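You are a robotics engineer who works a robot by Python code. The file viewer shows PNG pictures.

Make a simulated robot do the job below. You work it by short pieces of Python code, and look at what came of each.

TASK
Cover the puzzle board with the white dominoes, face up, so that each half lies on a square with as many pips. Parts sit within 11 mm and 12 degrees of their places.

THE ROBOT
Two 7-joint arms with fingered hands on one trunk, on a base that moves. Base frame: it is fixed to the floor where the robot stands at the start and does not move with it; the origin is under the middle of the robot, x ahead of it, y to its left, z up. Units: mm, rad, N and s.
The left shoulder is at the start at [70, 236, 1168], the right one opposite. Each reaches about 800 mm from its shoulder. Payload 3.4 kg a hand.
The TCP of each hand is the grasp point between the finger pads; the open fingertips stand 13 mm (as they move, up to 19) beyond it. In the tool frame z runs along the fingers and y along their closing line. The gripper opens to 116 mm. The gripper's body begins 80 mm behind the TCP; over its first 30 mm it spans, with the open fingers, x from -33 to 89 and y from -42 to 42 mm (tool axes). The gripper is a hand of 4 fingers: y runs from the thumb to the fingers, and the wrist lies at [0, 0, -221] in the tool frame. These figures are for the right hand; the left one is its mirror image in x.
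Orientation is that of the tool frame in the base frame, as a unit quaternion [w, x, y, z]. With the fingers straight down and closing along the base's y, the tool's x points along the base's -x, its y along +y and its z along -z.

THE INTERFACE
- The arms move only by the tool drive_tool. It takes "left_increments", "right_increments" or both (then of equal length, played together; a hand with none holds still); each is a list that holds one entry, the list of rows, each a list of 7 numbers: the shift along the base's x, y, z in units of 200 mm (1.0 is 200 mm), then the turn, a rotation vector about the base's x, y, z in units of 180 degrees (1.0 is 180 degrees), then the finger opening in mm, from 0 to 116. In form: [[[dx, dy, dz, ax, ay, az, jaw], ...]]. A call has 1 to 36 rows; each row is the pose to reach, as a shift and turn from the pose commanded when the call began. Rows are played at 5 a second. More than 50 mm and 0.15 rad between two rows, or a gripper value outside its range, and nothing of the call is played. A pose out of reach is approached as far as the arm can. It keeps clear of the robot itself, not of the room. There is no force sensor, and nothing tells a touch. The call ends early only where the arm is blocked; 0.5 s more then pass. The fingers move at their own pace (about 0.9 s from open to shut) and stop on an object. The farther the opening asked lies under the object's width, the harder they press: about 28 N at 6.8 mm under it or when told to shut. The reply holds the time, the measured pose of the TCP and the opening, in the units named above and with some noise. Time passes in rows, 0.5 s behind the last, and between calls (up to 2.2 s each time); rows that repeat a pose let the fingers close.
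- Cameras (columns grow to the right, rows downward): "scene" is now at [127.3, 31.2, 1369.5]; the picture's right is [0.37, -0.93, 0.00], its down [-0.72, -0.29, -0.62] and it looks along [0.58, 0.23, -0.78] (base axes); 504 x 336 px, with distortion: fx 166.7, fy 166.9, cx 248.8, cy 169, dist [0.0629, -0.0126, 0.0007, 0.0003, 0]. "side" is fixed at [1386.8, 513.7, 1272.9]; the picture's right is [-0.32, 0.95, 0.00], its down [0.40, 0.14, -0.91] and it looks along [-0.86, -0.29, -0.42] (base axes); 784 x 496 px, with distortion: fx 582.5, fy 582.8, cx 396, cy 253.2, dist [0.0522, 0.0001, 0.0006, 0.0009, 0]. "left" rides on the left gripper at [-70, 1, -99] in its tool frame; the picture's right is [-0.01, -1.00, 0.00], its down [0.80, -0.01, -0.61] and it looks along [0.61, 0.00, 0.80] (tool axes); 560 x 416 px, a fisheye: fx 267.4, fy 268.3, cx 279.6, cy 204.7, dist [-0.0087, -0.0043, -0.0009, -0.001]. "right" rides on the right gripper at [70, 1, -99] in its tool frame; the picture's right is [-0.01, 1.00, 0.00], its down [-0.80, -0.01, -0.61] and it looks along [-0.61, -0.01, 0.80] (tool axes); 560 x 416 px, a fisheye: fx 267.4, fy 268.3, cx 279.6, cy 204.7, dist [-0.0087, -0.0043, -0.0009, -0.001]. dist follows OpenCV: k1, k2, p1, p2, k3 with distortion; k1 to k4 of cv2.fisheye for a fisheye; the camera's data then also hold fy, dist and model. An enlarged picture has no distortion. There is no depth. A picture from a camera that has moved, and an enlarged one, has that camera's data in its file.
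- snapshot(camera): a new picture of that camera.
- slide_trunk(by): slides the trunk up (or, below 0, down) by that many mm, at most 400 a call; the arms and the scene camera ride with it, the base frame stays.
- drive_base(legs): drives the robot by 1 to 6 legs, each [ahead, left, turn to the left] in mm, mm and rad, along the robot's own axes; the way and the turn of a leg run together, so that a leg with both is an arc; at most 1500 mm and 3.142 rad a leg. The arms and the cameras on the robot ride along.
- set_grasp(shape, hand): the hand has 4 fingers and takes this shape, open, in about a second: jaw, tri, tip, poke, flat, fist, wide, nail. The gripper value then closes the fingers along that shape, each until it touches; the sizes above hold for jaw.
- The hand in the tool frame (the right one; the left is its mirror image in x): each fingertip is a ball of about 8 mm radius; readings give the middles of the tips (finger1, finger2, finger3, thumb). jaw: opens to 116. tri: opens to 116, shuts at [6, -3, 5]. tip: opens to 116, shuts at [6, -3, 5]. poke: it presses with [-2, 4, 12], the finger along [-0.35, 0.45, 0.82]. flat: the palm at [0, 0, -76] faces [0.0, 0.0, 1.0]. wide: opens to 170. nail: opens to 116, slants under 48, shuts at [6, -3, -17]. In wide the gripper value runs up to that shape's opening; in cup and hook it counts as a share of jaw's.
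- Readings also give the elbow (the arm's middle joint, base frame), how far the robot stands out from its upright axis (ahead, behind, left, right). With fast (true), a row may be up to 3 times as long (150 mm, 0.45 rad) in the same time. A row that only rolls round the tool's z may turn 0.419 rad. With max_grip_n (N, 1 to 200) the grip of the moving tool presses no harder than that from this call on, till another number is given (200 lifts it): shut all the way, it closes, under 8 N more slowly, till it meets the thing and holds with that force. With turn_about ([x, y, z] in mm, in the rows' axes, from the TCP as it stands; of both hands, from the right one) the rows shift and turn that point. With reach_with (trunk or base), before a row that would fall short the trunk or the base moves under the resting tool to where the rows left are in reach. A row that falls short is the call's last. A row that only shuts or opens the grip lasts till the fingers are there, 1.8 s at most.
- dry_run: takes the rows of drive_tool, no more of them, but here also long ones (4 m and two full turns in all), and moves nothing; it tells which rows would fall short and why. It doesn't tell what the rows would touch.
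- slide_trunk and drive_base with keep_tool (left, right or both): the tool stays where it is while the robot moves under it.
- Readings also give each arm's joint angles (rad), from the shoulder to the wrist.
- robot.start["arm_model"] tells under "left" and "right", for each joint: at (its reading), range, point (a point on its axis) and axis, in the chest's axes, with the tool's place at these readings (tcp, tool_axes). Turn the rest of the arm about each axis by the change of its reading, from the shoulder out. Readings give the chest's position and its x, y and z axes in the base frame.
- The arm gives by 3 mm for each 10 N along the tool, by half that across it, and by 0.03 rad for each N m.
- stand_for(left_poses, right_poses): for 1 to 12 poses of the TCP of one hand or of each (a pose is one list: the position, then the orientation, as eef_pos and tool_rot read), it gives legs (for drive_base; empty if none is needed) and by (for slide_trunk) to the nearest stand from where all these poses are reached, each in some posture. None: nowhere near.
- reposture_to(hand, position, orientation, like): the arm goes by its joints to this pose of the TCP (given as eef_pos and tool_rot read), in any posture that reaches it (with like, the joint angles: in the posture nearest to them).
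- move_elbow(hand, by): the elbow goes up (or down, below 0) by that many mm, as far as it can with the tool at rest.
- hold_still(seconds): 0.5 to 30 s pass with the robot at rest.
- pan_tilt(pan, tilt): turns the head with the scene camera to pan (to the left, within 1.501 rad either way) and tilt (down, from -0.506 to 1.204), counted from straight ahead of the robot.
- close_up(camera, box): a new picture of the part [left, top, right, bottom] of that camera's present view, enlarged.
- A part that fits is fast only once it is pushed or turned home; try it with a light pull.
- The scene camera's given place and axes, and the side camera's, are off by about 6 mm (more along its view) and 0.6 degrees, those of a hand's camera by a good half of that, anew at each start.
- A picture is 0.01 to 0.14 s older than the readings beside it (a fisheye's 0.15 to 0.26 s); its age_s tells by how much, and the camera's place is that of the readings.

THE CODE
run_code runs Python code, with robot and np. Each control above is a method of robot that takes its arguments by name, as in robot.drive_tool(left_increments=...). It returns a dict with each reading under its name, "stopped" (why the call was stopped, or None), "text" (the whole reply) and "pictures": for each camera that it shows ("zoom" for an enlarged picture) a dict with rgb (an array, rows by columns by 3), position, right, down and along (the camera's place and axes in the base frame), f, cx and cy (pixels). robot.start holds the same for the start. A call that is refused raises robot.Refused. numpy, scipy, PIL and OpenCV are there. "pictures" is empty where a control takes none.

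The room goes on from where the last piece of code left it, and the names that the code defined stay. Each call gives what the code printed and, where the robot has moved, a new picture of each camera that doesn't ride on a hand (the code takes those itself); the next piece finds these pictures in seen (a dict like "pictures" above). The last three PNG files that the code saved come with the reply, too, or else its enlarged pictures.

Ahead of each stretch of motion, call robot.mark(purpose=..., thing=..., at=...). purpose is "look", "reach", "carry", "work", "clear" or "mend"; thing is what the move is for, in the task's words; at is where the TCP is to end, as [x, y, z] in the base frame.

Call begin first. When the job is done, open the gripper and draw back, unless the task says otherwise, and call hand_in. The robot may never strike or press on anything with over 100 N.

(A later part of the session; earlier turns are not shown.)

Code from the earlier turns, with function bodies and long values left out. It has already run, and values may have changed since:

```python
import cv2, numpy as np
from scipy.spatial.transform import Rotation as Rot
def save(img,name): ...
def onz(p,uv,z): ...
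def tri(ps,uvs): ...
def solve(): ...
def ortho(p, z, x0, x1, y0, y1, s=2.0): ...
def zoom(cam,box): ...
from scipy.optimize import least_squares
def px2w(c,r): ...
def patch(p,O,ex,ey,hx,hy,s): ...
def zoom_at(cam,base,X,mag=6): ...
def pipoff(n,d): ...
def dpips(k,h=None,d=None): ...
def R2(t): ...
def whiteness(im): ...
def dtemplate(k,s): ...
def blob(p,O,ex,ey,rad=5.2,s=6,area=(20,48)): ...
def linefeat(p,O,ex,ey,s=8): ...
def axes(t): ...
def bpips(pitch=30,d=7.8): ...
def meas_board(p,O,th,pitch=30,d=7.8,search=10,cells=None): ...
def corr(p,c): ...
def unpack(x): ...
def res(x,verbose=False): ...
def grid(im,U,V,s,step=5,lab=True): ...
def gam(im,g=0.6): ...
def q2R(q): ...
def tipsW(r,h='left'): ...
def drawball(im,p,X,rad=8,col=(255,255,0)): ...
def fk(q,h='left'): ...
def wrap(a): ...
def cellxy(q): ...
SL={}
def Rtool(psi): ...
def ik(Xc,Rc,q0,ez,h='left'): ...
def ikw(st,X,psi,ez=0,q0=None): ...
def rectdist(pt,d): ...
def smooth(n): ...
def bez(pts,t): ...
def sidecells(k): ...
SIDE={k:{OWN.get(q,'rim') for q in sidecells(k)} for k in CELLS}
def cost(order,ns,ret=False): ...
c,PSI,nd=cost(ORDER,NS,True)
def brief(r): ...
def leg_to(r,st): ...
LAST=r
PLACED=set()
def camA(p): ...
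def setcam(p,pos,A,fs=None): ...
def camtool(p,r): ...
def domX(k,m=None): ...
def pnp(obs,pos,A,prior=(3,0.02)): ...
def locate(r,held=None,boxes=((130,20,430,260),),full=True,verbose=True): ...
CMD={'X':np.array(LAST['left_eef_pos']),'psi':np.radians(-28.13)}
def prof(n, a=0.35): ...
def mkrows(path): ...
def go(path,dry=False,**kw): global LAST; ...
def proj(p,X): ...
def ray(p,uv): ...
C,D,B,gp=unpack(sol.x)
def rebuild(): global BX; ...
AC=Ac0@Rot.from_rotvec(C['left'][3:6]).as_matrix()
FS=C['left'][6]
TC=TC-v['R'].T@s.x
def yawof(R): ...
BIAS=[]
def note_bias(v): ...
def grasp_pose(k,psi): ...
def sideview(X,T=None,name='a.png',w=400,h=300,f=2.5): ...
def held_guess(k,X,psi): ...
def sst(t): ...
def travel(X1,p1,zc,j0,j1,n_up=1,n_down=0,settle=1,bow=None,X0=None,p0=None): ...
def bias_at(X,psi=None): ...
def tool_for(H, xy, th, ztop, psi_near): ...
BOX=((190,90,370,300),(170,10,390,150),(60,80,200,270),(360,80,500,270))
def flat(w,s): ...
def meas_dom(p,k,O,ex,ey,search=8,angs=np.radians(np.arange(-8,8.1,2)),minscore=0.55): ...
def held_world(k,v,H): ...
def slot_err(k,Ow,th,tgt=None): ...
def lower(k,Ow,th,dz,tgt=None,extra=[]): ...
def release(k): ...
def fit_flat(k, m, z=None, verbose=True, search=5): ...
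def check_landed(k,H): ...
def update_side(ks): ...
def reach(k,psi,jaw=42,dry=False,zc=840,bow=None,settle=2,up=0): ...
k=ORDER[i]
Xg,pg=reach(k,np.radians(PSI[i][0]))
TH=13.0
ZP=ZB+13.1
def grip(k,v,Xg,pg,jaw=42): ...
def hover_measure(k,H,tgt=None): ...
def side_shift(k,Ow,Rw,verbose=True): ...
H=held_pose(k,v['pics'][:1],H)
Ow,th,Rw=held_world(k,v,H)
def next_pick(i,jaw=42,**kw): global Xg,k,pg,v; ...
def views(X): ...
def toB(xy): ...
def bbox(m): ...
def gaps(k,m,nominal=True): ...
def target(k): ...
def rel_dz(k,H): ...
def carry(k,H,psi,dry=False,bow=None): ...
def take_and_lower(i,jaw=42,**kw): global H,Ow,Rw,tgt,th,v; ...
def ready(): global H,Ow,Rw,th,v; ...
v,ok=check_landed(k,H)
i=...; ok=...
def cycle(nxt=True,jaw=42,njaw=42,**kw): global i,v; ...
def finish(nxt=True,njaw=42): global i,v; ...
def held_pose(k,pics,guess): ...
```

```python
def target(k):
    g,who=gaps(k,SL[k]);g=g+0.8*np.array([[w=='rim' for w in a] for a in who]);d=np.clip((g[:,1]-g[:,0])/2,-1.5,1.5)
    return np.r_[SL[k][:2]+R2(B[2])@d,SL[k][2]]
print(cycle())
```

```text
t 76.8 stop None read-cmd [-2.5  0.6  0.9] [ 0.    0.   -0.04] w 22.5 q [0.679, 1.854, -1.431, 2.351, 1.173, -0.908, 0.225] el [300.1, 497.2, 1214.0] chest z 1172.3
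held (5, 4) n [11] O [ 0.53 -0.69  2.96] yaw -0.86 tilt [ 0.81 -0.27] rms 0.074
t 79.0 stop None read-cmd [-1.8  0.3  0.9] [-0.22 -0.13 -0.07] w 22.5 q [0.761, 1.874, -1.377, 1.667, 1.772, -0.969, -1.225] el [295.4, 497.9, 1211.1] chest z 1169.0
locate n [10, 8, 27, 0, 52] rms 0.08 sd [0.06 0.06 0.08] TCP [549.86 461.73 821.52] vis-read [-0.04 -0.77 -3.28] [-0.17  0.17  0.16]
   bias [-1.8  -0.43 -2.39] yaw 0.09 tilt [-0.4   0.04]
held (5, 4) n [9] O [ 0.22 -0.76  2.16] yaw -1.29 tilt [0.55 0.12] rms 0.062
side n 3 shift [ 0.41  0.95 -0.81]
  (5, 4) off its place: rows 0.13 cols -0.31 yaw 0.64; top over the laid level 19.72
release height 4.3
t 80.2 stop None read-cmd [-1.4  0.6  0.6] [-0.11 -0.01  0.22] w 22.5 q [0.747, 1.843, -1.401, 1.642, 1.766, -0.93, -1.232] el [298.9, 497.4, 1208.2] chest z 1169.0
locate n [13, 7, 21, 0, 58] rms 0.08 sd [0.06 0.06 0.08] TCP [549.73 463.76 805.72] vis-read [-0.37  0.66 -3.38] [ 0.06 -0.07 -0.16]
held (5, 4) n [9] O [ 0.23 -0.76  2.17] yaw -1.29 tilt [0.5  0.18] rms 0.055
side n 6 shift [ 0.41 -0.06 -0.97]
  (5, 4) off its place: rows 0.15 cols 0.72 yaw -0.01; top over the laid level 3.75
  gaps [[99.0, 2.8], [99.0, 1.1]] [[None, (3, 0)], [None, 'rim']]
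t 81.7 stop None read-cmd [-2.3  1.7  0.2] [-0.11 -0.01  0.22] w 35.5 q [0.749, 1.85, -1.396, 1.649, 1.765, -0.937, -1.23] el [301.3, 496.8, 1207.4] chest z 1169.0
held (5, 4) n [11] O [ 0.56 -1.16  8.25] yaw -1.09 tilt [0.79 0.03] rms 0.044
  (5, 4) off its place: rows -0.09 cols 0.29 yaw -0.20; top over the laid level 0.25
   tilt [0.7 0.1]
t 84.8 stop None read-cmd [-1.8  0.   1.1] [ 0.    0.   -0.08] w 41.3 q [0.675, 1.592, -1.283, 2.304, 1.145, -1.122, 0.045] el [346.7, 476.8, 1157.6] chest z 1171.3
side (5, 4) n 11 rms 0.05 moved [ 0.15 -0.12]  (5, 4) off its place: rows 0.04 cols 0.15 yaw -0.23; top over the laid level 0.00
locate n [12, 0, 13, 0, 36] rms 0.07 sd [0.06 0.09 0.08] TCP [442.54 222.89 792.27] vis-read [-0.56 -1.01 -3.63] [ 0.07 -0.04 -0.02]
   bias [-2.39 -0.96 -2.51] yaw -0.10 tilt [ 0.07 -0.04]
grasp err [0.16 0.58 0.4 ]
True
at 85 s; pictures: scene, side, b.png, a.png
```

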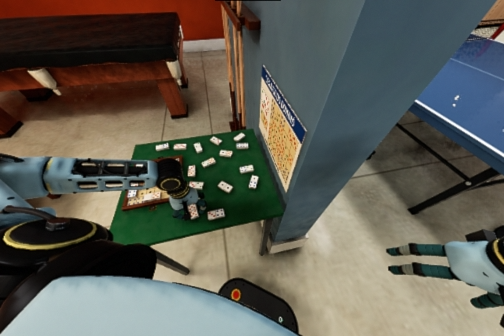

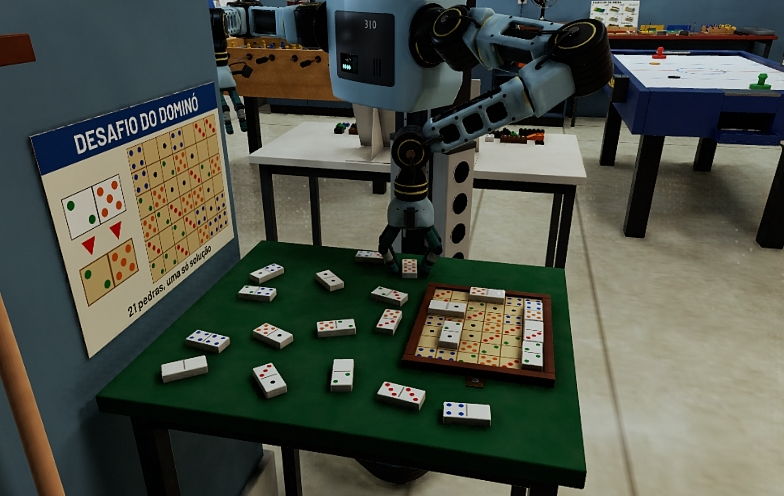

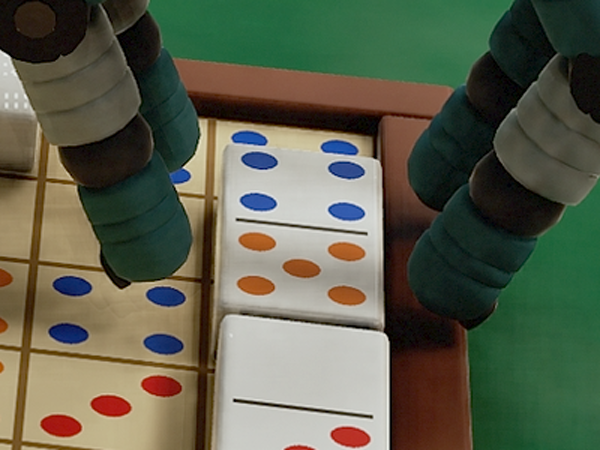

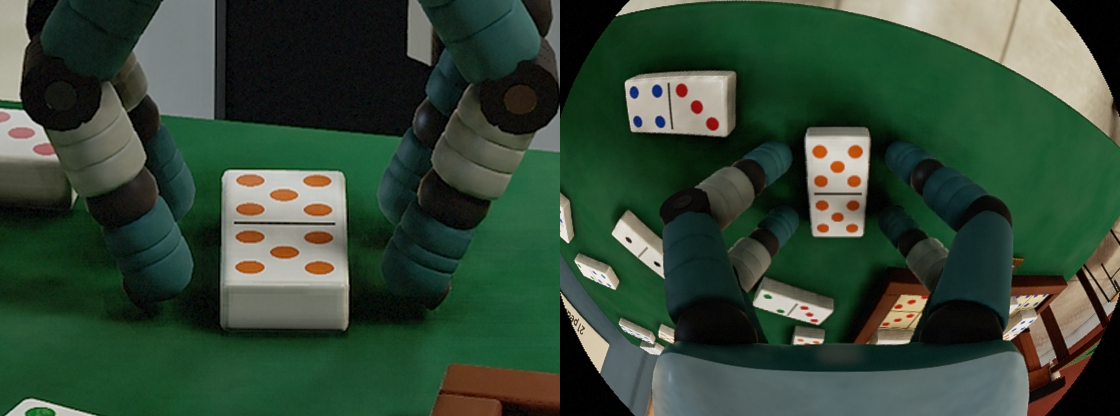

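```python
print(cycle())
```

```text
t 86.2 stop None read-cmd [-1.7  0.1  1. ] [ 0.    0.   -0.08] w 24.2 q [0.675, 1.592, -1.283, 2.304, 1.145, -1.122, 0.045] el [346.7, 476.8, 1157.6] chest z 1171.2
held (5, 5) n [11] O [-0.72 -0.23  2.6 ] yaw -2.83 tilt [1.04 0.55] rms 0.057
t 88.6 stop None read-cmd [-3.   1.1  0.1] [0.11 0.12 0.09] w 24.3 q [0.735, 1.716, -1.22, 1.63, 1.66, -1.089, -1.101] el [326.7, 485.2, 1186.3] chest z 1168.8
locate n [20, 18, 16, 10, 83] rms 0.10 sd [0.05 0.05 0.05] TCP [587.13 407.06 820.91] vis-read [ 0.33 -1.14 -2.59] [-0.26 -0.1   0.29]
   bias [-2.64  0.01 -2.49] yaw 0.38 tilt [-0.14  0.02]
held (5, 5) n [9] O [-0.41 -0.16  2.91] yaw -2.56 tilt [0.41 0.39] rms 0.052
side n 5 shift [ 0.41  0.85 -0.75]
  (5, 5) off its place: rows 0.08 cols 0.52 yaw 0.10; top over the laid level 18.43
release height 0.2
t 90.0 stop None read-cmd [-1.2 -0.2  1.2] [0.23 0.01 0.19] w 24.0 q [0.714, 1.681, -1.237, 1.602, 1.644, -1.051, -1.096] el [330.0, 483.7, 1179.6] chest z 1168.9
locate n [15, 13, 14, 10, 62] rms 0.10 sd [0.05 0.05 0.06] TCP [587.57 407.08 801.83] vis-read [-0.93  0.78 -4.57] [ 0.05  0.09 -0.15]
held (5, 5) n [9] O [-0.36 -0.19  2.93] yaw -2.59 tilt [0.09 0.12] rms 0.048
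side n 8 shift [ 0.18 -0.32  0.13]
  (5, 5) off its place: rows 0.19 cols -0.60 yaw -0.30; top over the laid level 0.21
  gaps [[99.0, 99.0], [99.0, 99.0]] [[None, None], [None, None]]
t 91.7 stop None read-cmd [-1.1  0.4  0.9] [0.23 0.12 0.19] w 35.5 q [0.717, 1.684, -1.232, 1.602, 1.646, -1.059, -1.098] el [328.5, 484.7, 1177.1] chest z 1168.8
held (5, 5) n [12] O [-1.33 -0.29  5.49] yaw -2.57 tilt [ 0.53 -0.26] rms 0.087
  (5, 5) off its place: rows -0.01 cols -0.11 yaw -0.35; top over the laid level -0.01
   tilt [0.6 0. ]
t 95.1 stop None read-cmd [-2.5  0.1  0.3] [ 0.15 -0.31  0.06] w 41.5 q [0.852, 1.037, -1.187, 1.847, 1.161, -1.429, 0.602] el [418.2, 378.5, 1070.2] chest z 1170.2
side (5, 5) n 12 rms 0.04 moved [-0.05 -0.08]  (5, 5) off its place: rows -0.06 cols -0.18 yaw -0.34; top over the laid level 0.00
locate n [4, 0, 0, 4, 27] rms 0.08 sd [0.11 0.2  0.12] TCP [536.31 100.92 791.53] vis-read [ 0.31 -1.58 -3.37] [ 0.11  0.15 -0.22]
   bias [-2.22 -1.45 -3.07] yaw -0.15 tilt [ 0.26 -0.16]
grasp err [ 0.08  0.92 -0.34]
True
at 95 s; pictures: scene, side, b.png, a.png
```

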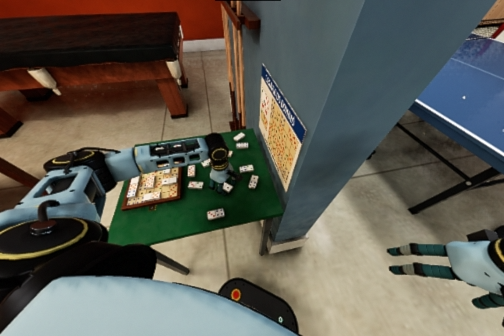

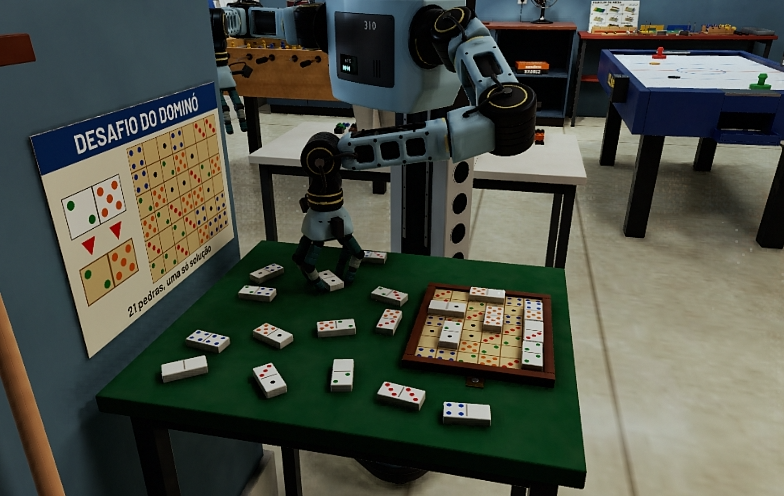

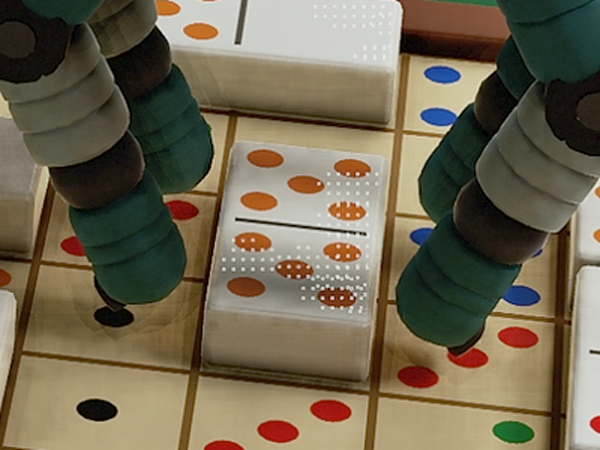

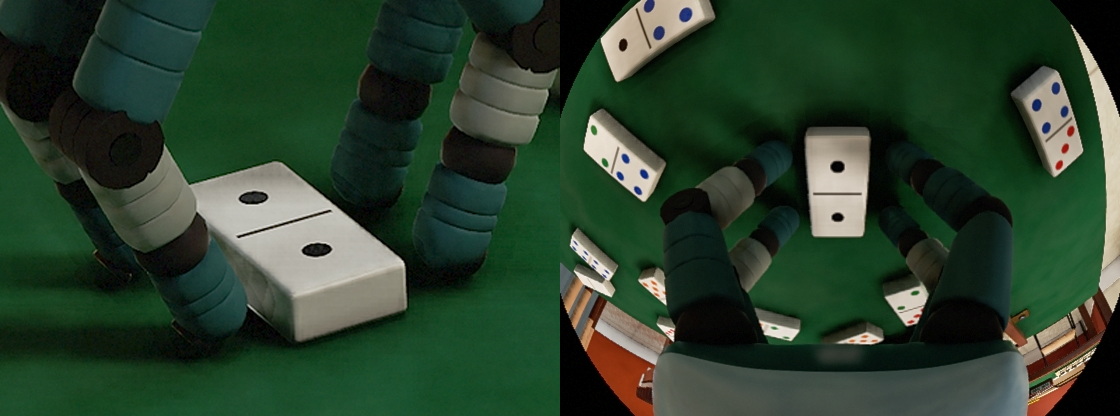

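```python
ok=take_and_lower(i);print(ok);views(Ow);_=sideview(Ow,name='b.png')
```

```text
t 96.6 stop None read-cmd [-2.5  0.2  0.2] [ 0.15 -0.31  0.06] w 25.6 q [0.852, 1.037, -1.187, 1.847, 1.161, -1.429, 0.602] el [415.2, 377.4, 1068.6] chest z 1170.2
held (1, 1) n [4] O [-0.37 -0.05  2.81] yaw -1.03 tilt [-0.03  0.41] rms 0.039
t 100.3 stop None read-cmd [-2.4 -0.4  2.9] [0.39 0.26 0.11] w 25.3 q [0.719, 1.868, -1.309, 1.81, 1.674, -0.977, 0.536] el [300.3, 493.4, 1215.2] chest z 1169.7
locate n [2, 3, 20, 0, 33] rms 0.07 sd [0.15 0.23 0.16] TCP [540.68 419.09 820.92] vis-read [-0.02  2.39 -5.48] [-0.11 -0.07 -0.03]
   bias [-2.4   1.96 -2.54] yaw 0.07 tilt [0.28 0.2 ]
held (1, 1) n [4] O [-0.48 -0.16  2.72] yaw -1.05 tilt [0.13 0.38] rms 0.032
side: not seen
  (1, 1) off its place: rows -0.21 cols 1.32 yaw 0.05; top over the laid level 19.38
release height 12.1
t 101.3 stop None read-cmd [-1.4  0.1  1.4] [0.39 0.26 0.15] w 25.3 q [0.71, 1.85, -1.316, 1.798, 1.665, -0.963, 0.541] el [300.8, 496.0, 1210.3] chest z 1169.7
locate n [1, 2, 19, 0, 32] rms 0.06 sd [0.22 0.26 0.26] TCP [541.42 417.31 813.64] vis-read [-0.58  1.41 -3.96] [-0.11 -0.07  0.01]
held (1, 1) n [4] O [-0.53 -0.16  2.65] yaw -1.05 tilt [0.18 0.38] rms 0.033
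side: not seen
  (1, 1) off its place: rows 0.32 cols -0.58 yaw 0.09; top over the laid level 12.17
  gaps [[2.5, 1.8], [99.0, 3.4]] [[(0, 5), (5, 5)], [None, (5, 4)]]
True
at 101 s; pictures: scene, side, a.png, b.png
```

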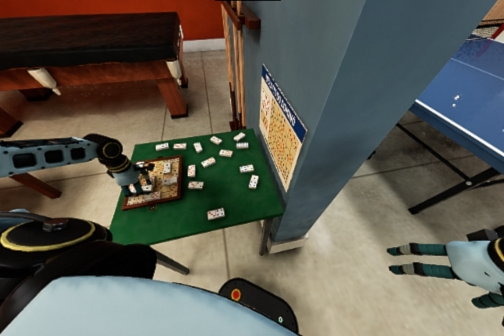

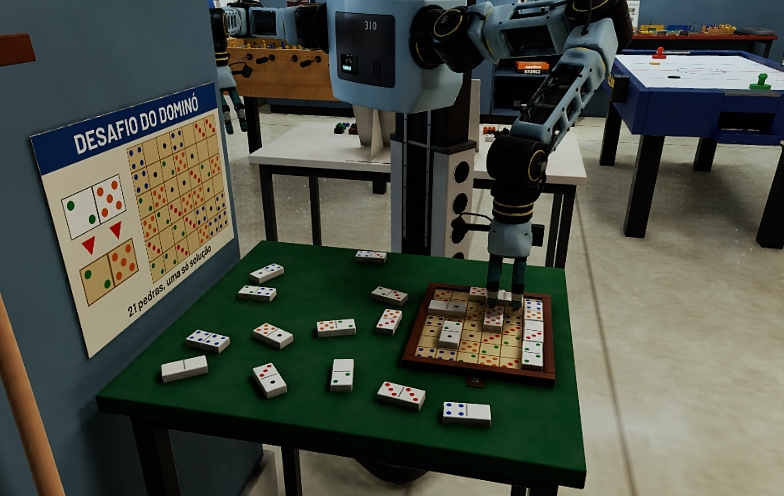

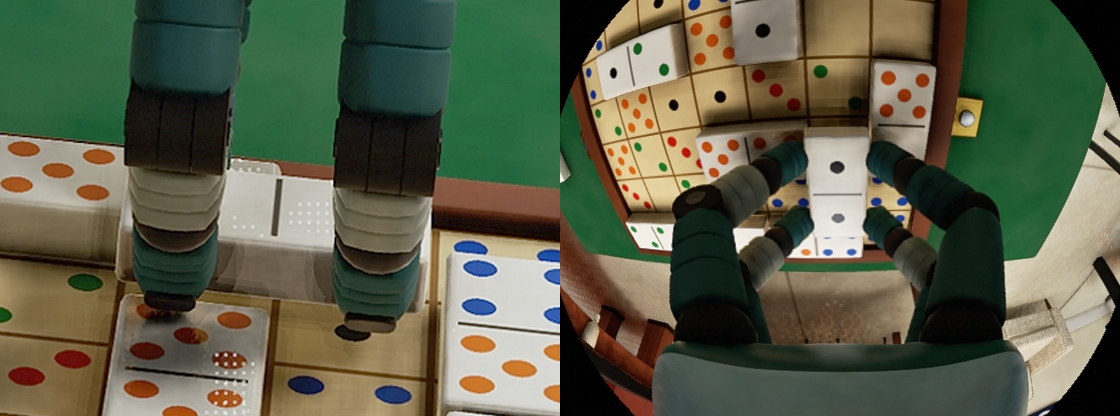

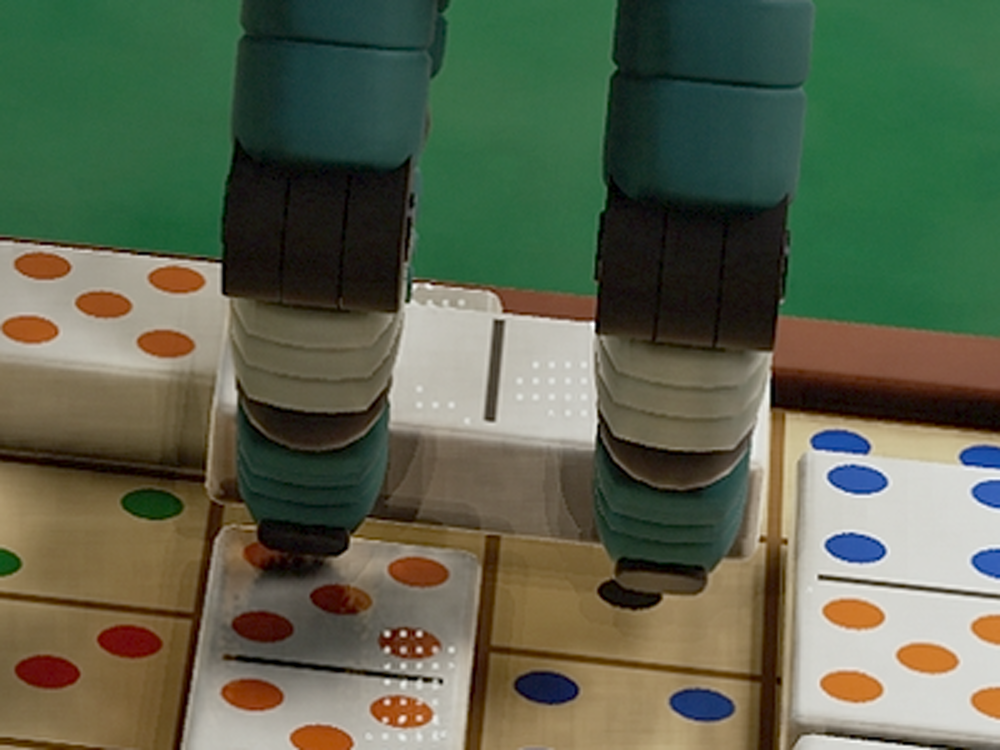

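```python
print(finish())
```

```text
t 102.7 stop None read-cmd [-2.1  0.2  0.4] [0.39 0.26 0.15] w 35.7 q [0.712, 1.855, -1.312, 1.803, 1.667, -0.969, 0.539] el [298.5, 495.7, 1213.2] chest z 1169.7
held (1, 1) n [4] O [-1.8  -1.27 15.45] yaw -1.86 tilt [ 0.71 -0.19] rms 0.035
  (1, 1) off its place: rows -0.38 cols -1.66 yaw 0.85; top over the laid level -0.35
   tilt [-0.1  0.4]
t 106.6 stop None read-cmd [-2.1  0.4  0.9] [0.31 0.19 0.34] w 40.4 q [0.705, 1.267, -1.244, 2.304, 1.047, -1.37, 1.698] el [382.3, 433.1, 1094.3] chest z 1168.9
side (1, 1) n 4 rms 0.06 moved [ 0.25 -0.2 ]  (1, 1) off its place: rows -0.15 cols -1.89 yaw 0.96; top over the laid level 0.00
locate n [9, 0, 0, 0, 26] rms 0.06 sd [0.18 0.18 0.22] TCP [419.06 137.52 791.49] vis-read [-0.84 -1.08 -4.01] [-0.01 -0.02 -0.16]
   bias [-2.9  -0.7  -3.09] yaw 0.18 tilt [0.3  0.17]
grasp err [-0.46  1.29 -0.38]
True
at 107 s; pictures: scene, side, b.png, a.png
```

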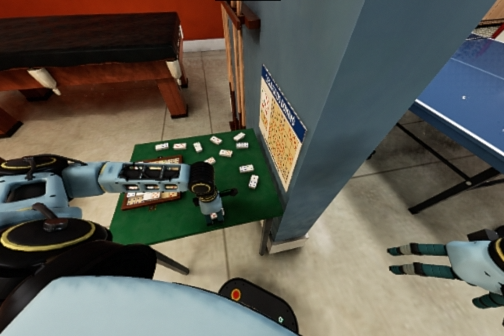

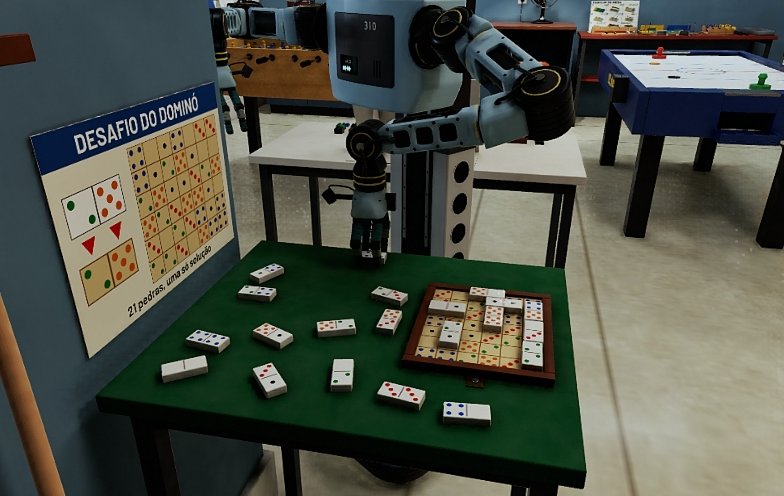

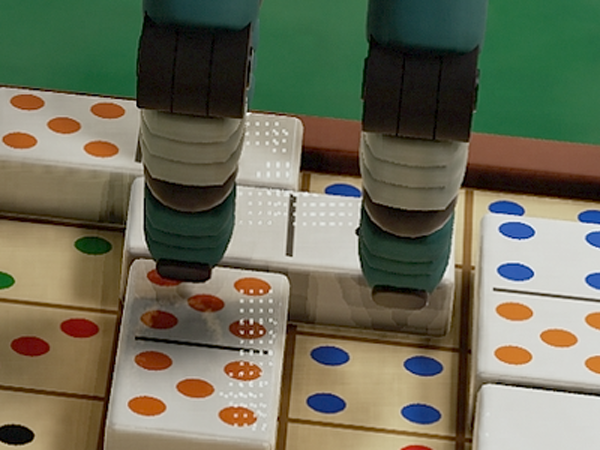

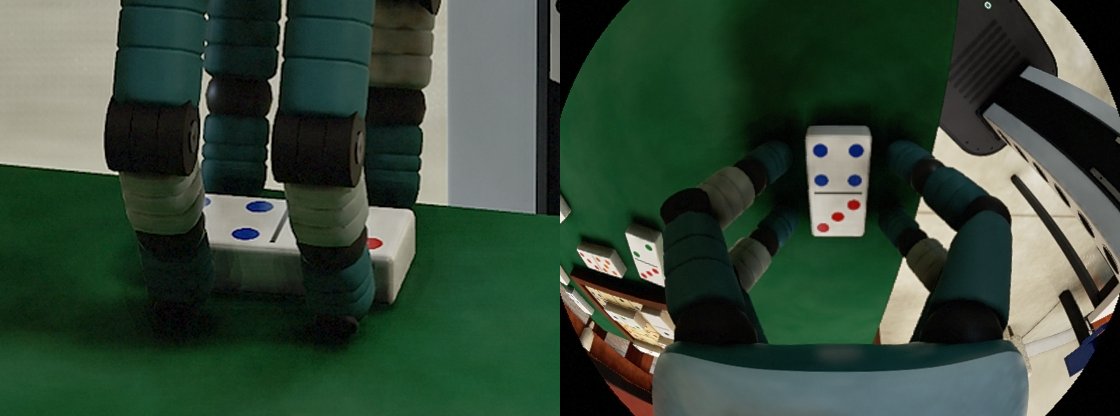

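```python
print(cycle(njaw=38))
```

```text
t 108.0 stop None read-cmd [-2.   0.4  0.9] [0.4  0.11 0.25] w 22.9 q [0.705, 1.267, -1.244, 2.304, 1.047, -1.37, 1.698] el [382.3, 433.1, 1094.3] chest z 1168.9
held (3, 4) n [9] O [-1.21  0.55  2.39] yaw -2.29 tilt [1.04 0.7 ] rms 0.047
t 111.7 stop None read-cmd [-1.5  1.4  1.1] [-0.11 -0.   -0.01] w 22.9 q [0.698, 1.751, -1.229, 1.571, 1.73, -1.049, -1.203] el [320.3, 489.3, 1192.0] chest z 1168.1
locate n [14, 20, 20, 0, 65] rms 0.08 sd [0.06 0.05 0.07] TCP [586.16 438.32 820.24] vis-read [ 0.56 -0.78 -3.76] [-0.05 -0.   -0.1 ]
   bias [-0.94  0.62 -2.63] yaw -0.11 tilt [-0.17 -0.01]
held (3, 4) n [7] O [-1.06  0.58  2.49] yaw -2.43 tilt [0.33 0.85] rms 0.051
side n 5 shift [-0.12 -0.01  0.46]
  (3, 4) off its place: rows 1.27 cols 0.01 yaw -0.08; top over the laid level 19.39
release height 12.3
t 112.7 stop None read-cmd [-1.8 -0.9  1.8] [-0.11 -0.    0.03] w 22.9 q [0.689, 1.742, -1.241, 1.567, 1.728, -1.028, -1.199] el [323.5, 486.9, 1191.7] chest z 1168.1
locate n [15, 11, 17, 0, 59] rms 0.08 sd [0.07 0.06 0.09] TCP [583.83 438.22 813.15] vis-read [-0.17  1.62 -4.45] [ 0.05 -0.06 -0.12]
held (3, 4) n [7] O [-1.07  0.57  2.48] yaw -2.46 tilt [0.46 0.91] rms 0.046
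side n 4 shift [0.03 0.2  0.03]
  (3, 4) off its place: rows -0.89 cols 0.37 yaw 0.05; top over the laid level 11.88
  gaps [[1.8, 99.0], [3.2, 2.5]] [[(1, 1), None], [(5, 5), (5, 4)]]
t 114.2 stop None read-cmd [-2.1  1.3  0.5] [-0.11 -0.    0.03] w 36.9 q [0.691, 1.747, -1.239, 1.571, 1.728, -1.033, -1.199] el [323.1, 489.5, 1190.3] chest z 1168.1
held (3, 4) n [9] O [-1.89  0.22 15.22] yaw -3.85 tilt [0.68 0.14] rms 0.046
  (3, 4) off its place: rows -1.26 cols 1.04 yaw 1.44; top over the laid level -0.07
   tilt [ 0.6 -0. ]
t 116.9 stop None read-cmd [-1.8 -0.6 -0.4] [0.   0.   0.28] w 38.5 q [0.81, 1.241, -1.1, 1.504, 1.354, -1.297, -0.77] el [399.0, 420.4, 1106.9] chest z 1172.2
side (3, 4) n 9 rms 0.07 moved [0.08 0.01]  (3, 4) off its place: rows -1.17 cols 1.04 yaw 1.52; top over the laid level 0.00
locate n [10, 0, 0, 22, 53] rms 0.09 sd [0.07 0.06 0.08] TCP [635.33 249.04 791.78] vis-read [ 0.63 -0.36 -2.72] [-0.05 -0.13 -0.11]
   bias [-1.15 -0.92 -3.08] yaw 0.17 tilt [-0.05 -0.13]
grasp err [ 0.96 -0.32 -0.09]
True
at 117 s; pictures: scene, side, b.png, a.png
```

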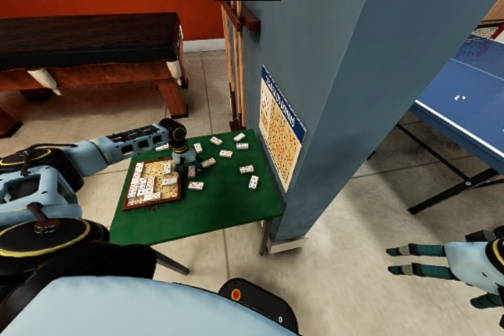

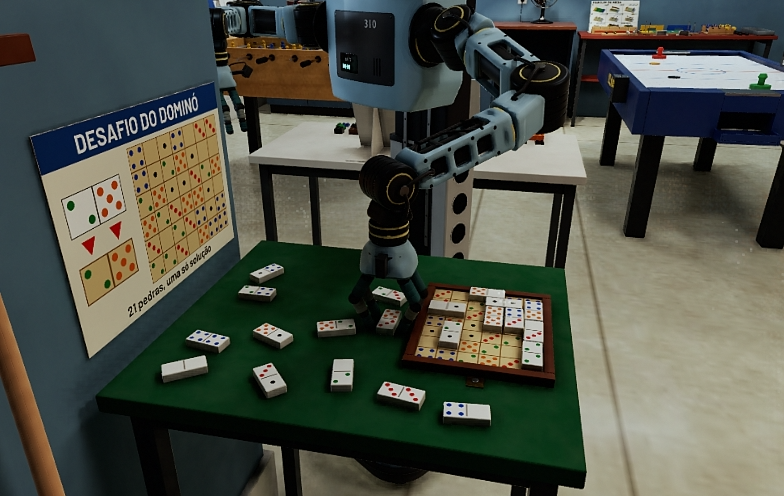

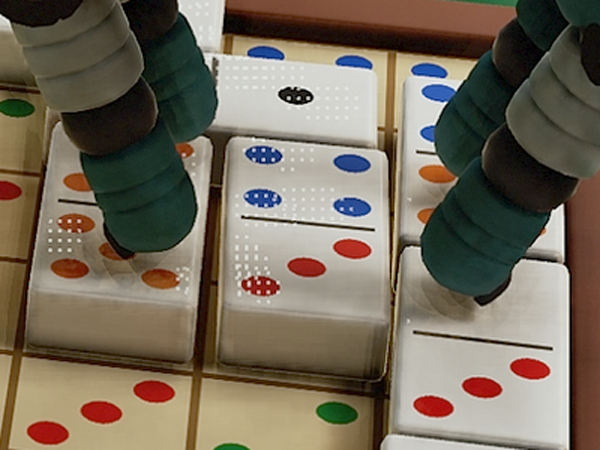

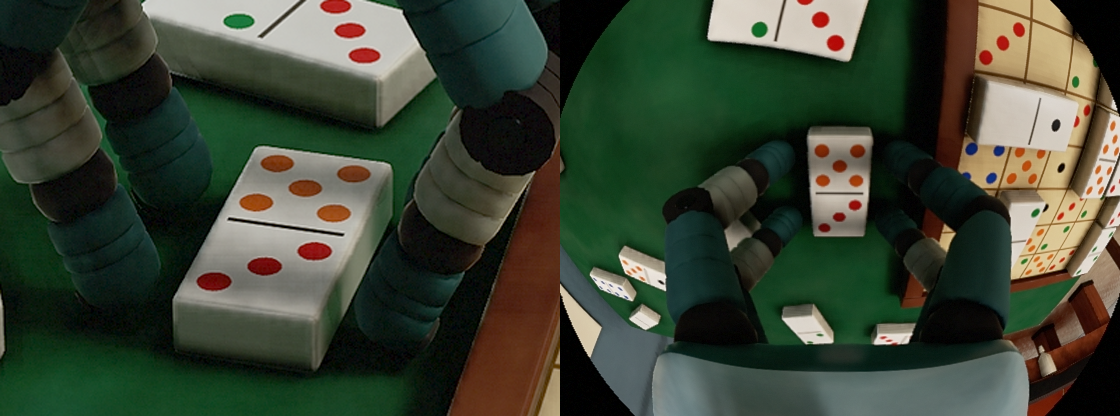

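```python
print(cycle(nxt=False,jaw=38));views(Ow)
```

```text
t 118.1 stop None read-cmd [-1.6 -0.5 -0.5] [-0.11 -0.    0.28] w 25.0 q [0.81, 1.243, -1.1, 1.504, 1.354, -1.297, -0.771] el [399.0, 420.4, 1106.9] chest z 1172.2
held (3, 5) n [10] O [-1.09 -0.73  3.08] yaw -1.35 tilt [0.99 0.12] rms 0.068
t 122.6 stop None read-cmd [-2.1  0.5  1.4] [ 0.15  0.33 -0.09] w 24.9 q [0.808, 1.286, -0.962, 0.934, 1.489, -1.353, 0.173] el [392.9, 430.1, 1115.5] chest z 1172.2
locate n [2, 14, 6, 35, 61] rms 0.11 sd [0.08 0.12 0.06] TCP [690.48 436.38 820.35] vis-read [ 0.38  1.28 -5.25] [-0.08 -0.12 -0.11]
   bias [-1.73  1.83 -3.84] yaw -0.20 tilt [0.07 0.21]
held (3, 5) n [8] O [-0.8  -0.78  2.68] yaw -1.40 tilt [0.72 0.36] rms 0.034
side n 2 shift [-0.27 -0.71  0.57]
  (3, 5) off its place: rows -0.52 cols 0.95 yaw -0.25; top over the laid level 19.41
release height 3.8
t 123.8 stop None read-cmd [-2.2  0.5  0.9] [0.15 0.33 0.15] w 24.9 q [0.876, 1.271, -1.091, 0.895, 1.539, -1.307, 0.168] el [395.0, 424.7, 1110.0] chest z 1171.0
locate n [3, 10, 5, 31, 60] rms 0.10 sd [0.08 0.11 0.06] TCP [691.31 435.35 806.35] vis-read [ 0.71  1.15 -3.15] [-0.13 -0.02 -0.09]
held (3, 5) n [8] O [-0.83 -0.77  2.66] yaw -1.40 tilt [0.74 0.37] rms 0.036
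side n 2 shift [ 0.15 -0.19 -0.19]
  (3, 5) off its place: rows 0.66 cols 0.25 yaw 0.26; top over the laid level 4.69
  gaps [[99.0, 1.1], [99.0, 1.8]] [[None, 'rim'], [None, (2, 2)]]
t 125.2 stop None read-cmd [-2.   0.2 -0.6] [0.15 0.33 0.15] w 35.6 q [0.88, 1.274, -1.089, 0.899, 1.538, -1.311, 0.169] el [397.2, 428.0, 1113.5] chest z 1171.0
held (3, 5) n [10] O [-0.73 -0.33  7.45] yaw -1.42 tilt [ 0.57 -0.28] rms 0.042
  (3, 5) off its place: rows 0.78 cols -0.36 yaw 0.26; top over the laid level -0.10
   tilt [-0.   0.5]
True
at 125 s; pictures: scene, side, b.png, a.png
```

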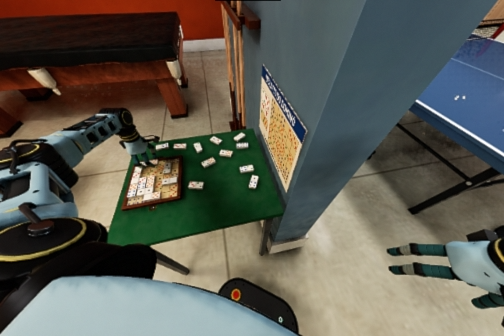

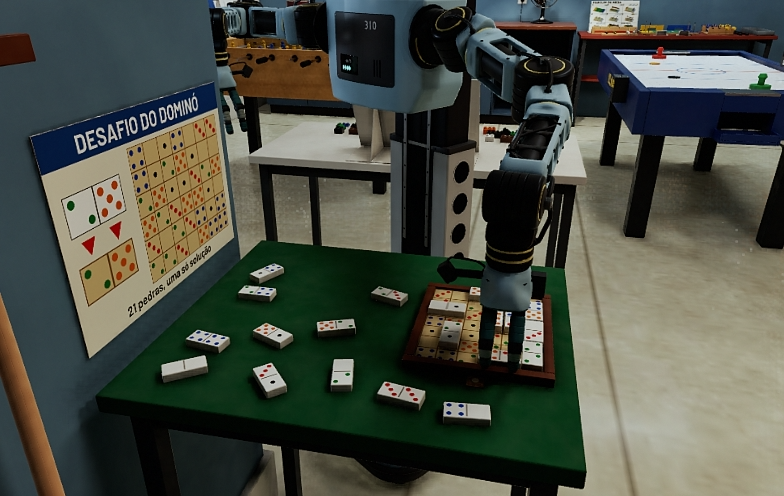

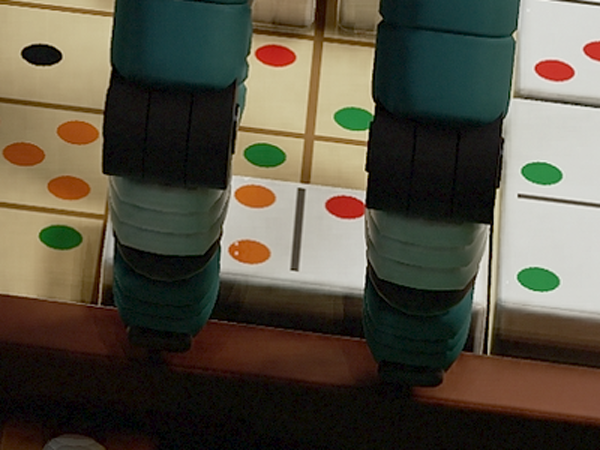

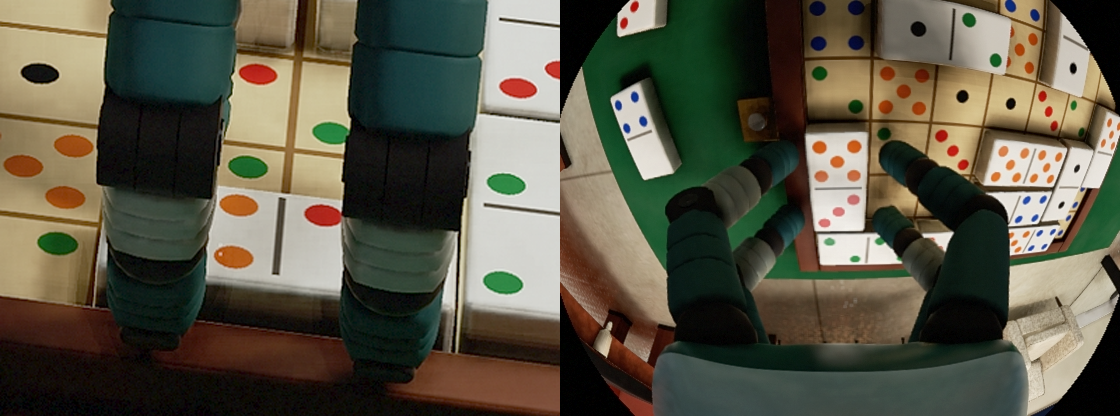

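```python
X0=CMD['X'].copy();p0=CMD['psi']
robot.mark(purpose='clear',thing='white domino 3-5',at=[float(a) for a in np.r_[X0[:2],855].round()])
r=go([(X0+[0,0,(858-X0[2])*s],p0,36+6*s) for s in (0.2,0.6,0.92,1)])
r1=LAST;print(r1['robot x, y, heading'])
lg=leg_to(LAST,(149,-7,r1['robot x, y, heading'][2]));print(lg)
robot.mark(purpose='reach',thing='white domino 4-0',at=[815,358,855])
r=robot.drive_base(legs=[lg]);brief(r);LAST=r
b0=r1['robot x, y, heading'];b1=r['robot x, y, heading'];dh=b1[2]-b0[2]
CMD['X'][:2]=np.array(b1[:2])+R2(dh)@(CMD['X'][:2]-b0[:2]);CMD['psi']+=dh
print('read-cmd',np.array(r['left_eef_pos'])-CMD['X'])
update_side(sorted(PLACED))
v=locate(LAST,boxes=BOX);print(v['X']-CMD['X'],np.degrees(wrap(yawof(v['R'])-CMD['psi'])))
T=v['X']+np.array(LAST['left_fingertips'])@v['R'].T;_=sideview(T.mean(0),T,f=2)
```

```text
t 126.4 stop None read-cmd [-2.2 -1.2  0.3] [0.15 0.33 0.15] w 41.8 q [0.937, 1.342, -1.052, 0.993, 1.511, -1.415, 0.206] el [385.7, 435.7, 1132.2] chest z 1170.9
[24.9, 69.2, -0.491]
[145.3679568421967, -8.68372751329975, 0.0]
t 128.6 stopped None
  left_eef_pos [814.3, 357.1, 858.6]
  left_tool_rot [0.0, 0.671, 0.741, 0.0]
  left_width 41.8
  left_joint angles [0.934, 1.349, -1.052, 1.004, 1.515, -1.41, 0.209]
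  left_elbow [513.9, 362.3, 1132.5]
  right_eef_pos [295.1, -413.9, 960.1]
  right_elbow [5.2, -504.7, 1173.2]
  robot x, y, heading [149.0, -10.9, -0.49]
  chest position [152.3, -7.7, 1170.7]
read-cmd [-2.273  2.857  0.6  ]
side: cannot see (0, 1)
side (0, 5) n 7 rms 0.05 moved [-0.   -0.01]  (0, 5) off its place: rows 1.19 cols -0.48 yaw 0.03; top over the laid level 0.00
side (1, 1) n 4 rms 0.06 moved [-0.07 -0.07]  (1, 1) off its place: rows -0.23 cols -1.95 yaw 0.96; top over the laid level 0.00
side: cannot see (2, 1)
side (2, 2) n 6 rms 0.05 moved [-0.06 -0.05]  (2, 2) off its place: rows -0.69 cols -1.37 yaw -0.41; top over the laid level 0.00
side (3, 0) n 5 rms 0.05 moved [-0.15 -0.07]  (3, 0) off its place: rows 0.12 cols 0.50 yaw -0.61; top over the laid level 0.00
side (3, 4) n 9 rms 0.06 moved [-0.03 -0.  ]  (3, 4) off its place: rows -1.20 cols 1.04 yaw 1.49; top over the laid level 0.00
side (3, 5) n 10 rms 0.04 moved [ 0.02 -0.14]  (3, 5) off its place: rows 0.79 cols -0.50 yaw 0.23; top over the laid level 0.00
side (5, 4) n 11 rms 0.06 moved [0.02 0.05]  (5, 4) off its place: rows 0.07 cols 0.19 yaw -0.19; top over the laid level 0.00
side (5, 5) n 12 rms 0.07 moved [0.33 0.09]  (5, 5) off its place: rows 0.27 cols -0.12 yaw -0.08; top over the laid level 0.00
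locate n [6, 8, 0, 54, 62] rms 0.13 sd [0.08 0.12 0.1 ] TCP [817.24 357.55 855.13] vis-read [ 2.94  0.45 -3.47] [ 0.2   0.04 -0.28]
[ 0.664  3.31  -2.869] -0.11092950285696945
at 129 s; pictures: scene, side, a.png
```

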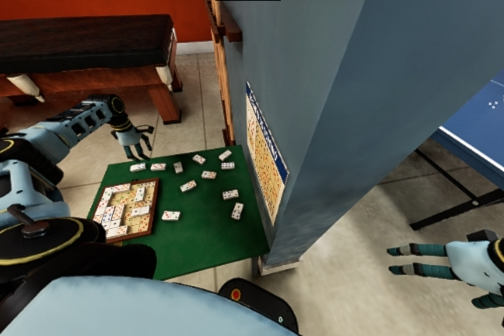

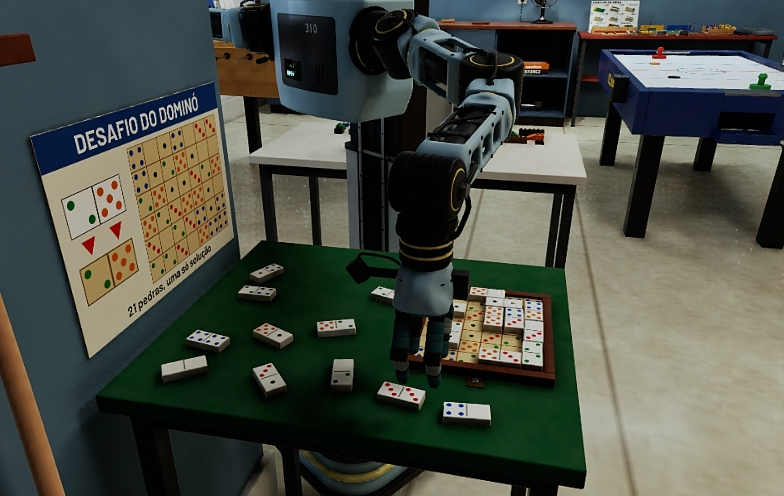

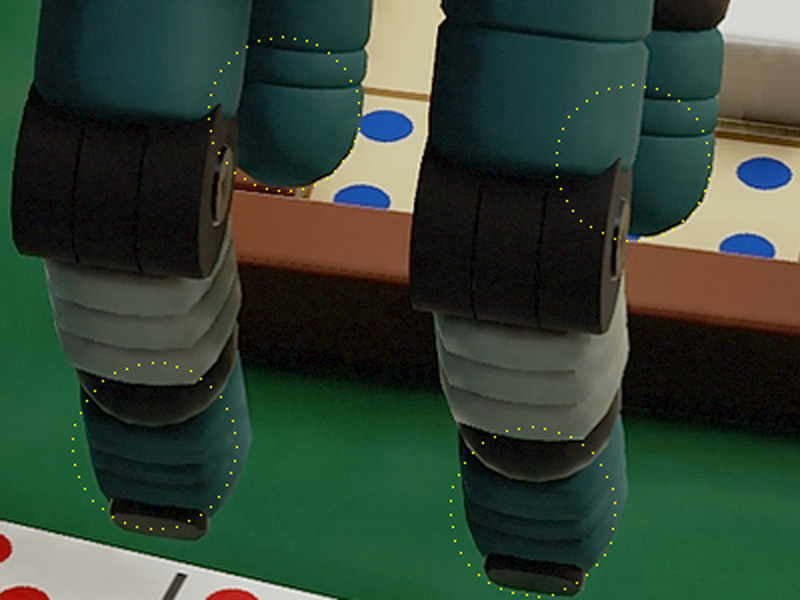

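```python
DB_=np.array([124.1,-78.0,0]);STAND=1
def feats(X,psi,st):
    d=(X-(DB_ if st else 0)-[580,280,0])/200;c,s=np.cos(psi),np.sin(psi)
    F=np.zeros((3,17))
    for a in range(3): F[a,3*a:3*a+3]=[1,d[0],d[1]];F[a,9+a]=st
    F[0,12:14]=[c,-s];F[1,12:14]=[s,c];F[2,14:17]=[c,s,d[0]**2+d[1]**2]
    return F
def bias_at(X,psi=None):
    psi=PSI_NEXT if psi is None else psi
    A=np.vstack([feats(b[1],b[2],b[0]) for b in BIAS]);y=np.concatenate([b[3] for b in BIAS])
    w=np.linalg.solve(A.T@A+0.05*np.eye(17),A.T@y);bias_at.res=(A@w-y).reshape(-1,3).std(0)
    return feats(X,psi,STAND)@w,0.0
note_bias(v)
print(bias_at(CMD['X'],CMD['psi']),bias_at.res)
def reach(k,psi,jaw=42,dry=False,zc=840,bow=None,settle=2,up=0,j0=36,n_up=1):
    Xg,pg=grasp_pose(k,psi);b,by=bias_at(Xg,pg)
    path=travel(Xg-b+[0,0,up],pg-by,zc,j0,jaw,n_up=n_up,n_down=3,settle=settle,bow=bow)
    t=go(path,dry=True)
    if dry or not t.startswith('every row'):
        print(len(path),t);print(np.array([np.r_[a,np.degrees(b_),j] for a,b_,j in path]).round(1));return None
    robot.mark(purpose='reach',thing='white domino %d-%d'%k,at=[float(a) for a in Xg.round()])
    go(path);return Xg,pg
def aim(k,psi):
    t=target(k)
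    if SIDE[k]&PLACED: t=t+np.r_[(Rtool(psi)@[0.5,0.5,0])[:2],np.radians(-0.7)]
    return t
def carry(k,H,psi,dry=False,bow=None):
    if k[0]==k[1] and abs(tool_for(H,SL[k][:2],SL[k][2],0,psi)[1]-psi)>1.5: SL[k][2]=wrap(SL[k][2]+np.pi)
    tgt=aim(k,psi)
    X,ps=tool_for(H,tgt[:2],tgt[2],ZP+TH+6,psi);assert abs(ps-psi)<0.3,(ps,psi)
    b,by=bias_at(X,ps);path=travel(X-b,ps-by,845,0,0,bow=bow,n_down=0,settle=2)
    t=go(path,dry=True)
    if dry or not t.startswith('every row'): print(len(path),t);return None
    robot.mark(purpose='carry',thing='white domino %d-%d'%k,at=[float(a) for a in np.r_[X[:2],X[2]-TH-6+rel_dz(k,H)].round()])
    return go(path)
def hover_and_lower(i,**kw):
    global H,v,Ow,th,Rw,tgt
    if carry(k,H,np.radians(PSI[i][1]),**kw) is None: return False
    tgt=aim(k,CMD['psi']);v,H,Ow,th,Rw=hover_measure(k,H,tgt)
    if np.abs(Rw[:2,2]).max()>0.07 or np.abs(Ow[:2]-tgt[:2]).max()>6: print('odd at hover');return False
    dz=rel_dz(k,H);print('release height',round(dz,1))
    lower(k,Ow,th,dz,tgt,extra=[0])
    return ready()
def take_and_lower(i,jaw=42,**kw):
    global H
    H,ok=grip(k,v,Xg,pg,jaw)
    if not ok: print('grip not right');return False
    return hover_and_lower(i,**kw)
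i=10;ok=next_pick(i,j0=42,n_up=0);print(ok);views(Xg)
```

```text
bias [ 0.66  3.31 -2.87] yaw -0.11 tilt [0.2  0.04]
(array([ 0.578,  3.244, -2.906]), 0.0) [0.427 0.439 0.316]
t 130.8 stop None read-cmd [-1.2  3.7  1.5] [-0.11  0.23  0.35] w 41.8 q [0.829, 1.241, -1.051, 0.677, 1.581, -1.283, 0.094] el [522.9, 347.4, 1103.6] chest z 1170.7
side: cannot see (3, 5)
locate n [6, 0, 0, 12, 48] rms 0.09 sd [0.11 0.21 0.15] TCP [807.89 414.52 792.55] vis-read [ 1.59  0.92 -3.75] [ 0.17 -0.19 -0.43]
   bias [ 0.37  4.62 -2.21] yaw -0.08 tilt [0.06 0.04]
grasp err [0.04 0.88 0.68]
True
at 131 s; pictures: scene, side, a.png
```

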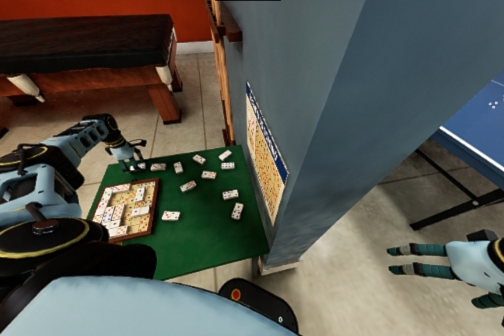

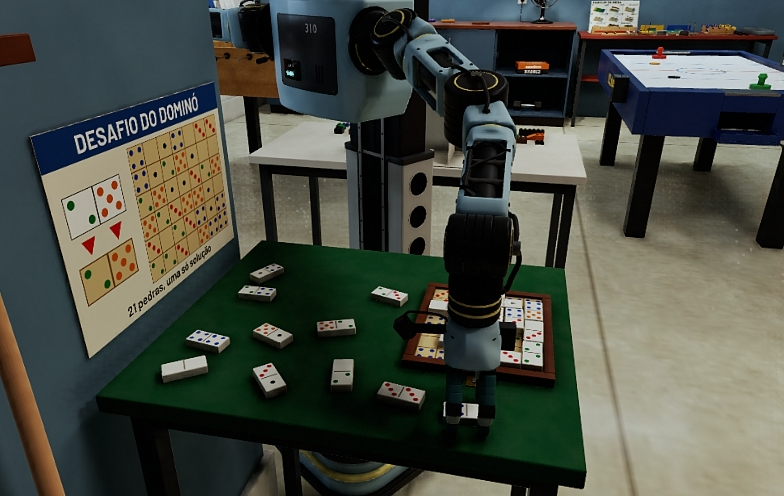

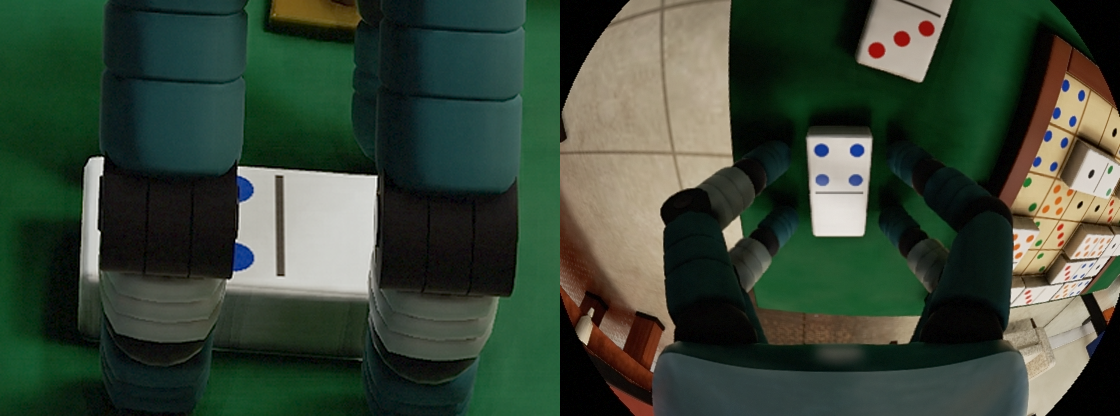

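```python
def target(k):
    g,who=gaps(k,SL[k])
    if not SIDE[k]&PLACED: g=g+0.8*np.array([[w=='rim' for w in a] for a in who])
    d=np.clip((g[:,1]-g[:,0])/2,-1.5,1.5)
    return np.r_[SL[k][:2]+R2(B[2])@d,SL[k][2]]
print(cycle())
```

```text
t 132.3 stop None read-cmd [-0.4  3.9 -0.1] [-0.11  0.23  0.27] w 25.1 q [0.829, 1.239, -1.051, 0.677, 1.581, -1.281, 0.096] el [522.9, 347.4, 1103.6] chest z 1170.6
held (4, 0) n [6] O [-0.26 -1.3   1.79] yaw -0.70 tilt [ 1.09 -0.01] rms 0.035
t 136.1 stop None read-cmd [-1.4  1.9  0.9] [-0.23  0.1   0.14] w 25.1 q [0.679, 1.792, -1.234, 1.737, 1.677, -1.012, 2.1] el [438.6, 415.2, 1205.3] chest z 1171.2
locate n [14, 3, 23, 9, 48] rms 0.08 sd [0.07 0.08 0.06] TCP [685.27 330.35 819.4 ] vis-read [-1.03  1.35 -3.2 ] [ 0.12  0.02 -0.2 ]
   bias [-2.43  3.24 -2.34] yaw -0.06 tilt [-0.11  0.12]
held (4, 0) n [6] O [-0.39 -1.23  1.54] yaw -0.69 tilt [ 1.26 -0.11] rms 0.042
side n 6 shift [ 0.4  -0.08 -0.  ]
  (4, 0) off its place: rows -0.08 cols 0.02 yaw -0.07; top over the laid level 19.04
release height 13.3
t 137.2 stop None read-cmd [-2.1  2.8  2.3] [-0.13  0.22 -0.04] w 25.1 q [0.672, 1.782, -1.239, 1.728, 1.67, -1.002, 2.1] el [439.4, 413.7, 1202.2] chest z 1171.2
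locate n [11, 3, 23, 9, 45] rms 0.07 sd [0.07 0.08 0.06] TCP [685.28 330.53 813.89] vis-read [-0.42  0.63 -4.41] [-0.04 -0.01 -0.08]
held (4, 0) n [6] O [-0.34 -1.23  1.61] yaw -0.75 tilt [ 1.13 -0.04] rms 0.040
side n 5 shift [ 0.29  0.21 -0.2 ]
  (4, 0) off its place: rows -0.20 cols 0.49 yaw -0.00; top over the laid level 13.27
  gaps [[99.0, 2.7], [2.9, 1.1]] [[None, 'rim'], ['rim', (2, 1)]]
t 138.6 stop None read-cmd [-1.3  4.1  1.9] [-0.13  0.22  0.19] w 35.4 q [0.674, 1.787, -1.236, 1.731, 1.674, -1.005, 2.1] el [439.9, 414.4, 1202.6] chest z 1171.2
held (4, 0) n [6] O [-1.47 -1.19 15.39] yaw -0.57 tilt [1.17 0.16] rms 0.038
  (4, 0) off its place: rows -0.54 cols 1.67 yaw -0.86; top over the laid level -0.33
   tilt [-1.   0.2]
t 142.3 stop None read-cmd [-1.7  3.6  2.3] [0.02 0.26 0.17] w 41.8 q [0.654, 1.471, -1.091, 1.887, 1.349, -1.189, 1.428] el [490.1, 383.4, 1135.1] chest z 1171.2
side (4, 0) n 6 rms 0.05 moved [0.22 0.14]  (4, 0) off its place: rows -0.31 cols 1.78 yaw -0.90; top over the laid level 0.00
locate n [9, 0, 0, 0, 15] rms 0.11 sd [0.25 0.1  0.5 ] TCP [678.21 178.44 792.28] vis-read [ 0.31 -0.76 -4.32] [ 0.79  0.88 -0.07]
   bias [-1.4   2.87 -2.  ] yaw 0.10 tilt [0.8  1.14]
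grasp err [-0.62  0.46  0.4 ]
True
at 142 s; pictures: scene, side, b.png, a.png
```

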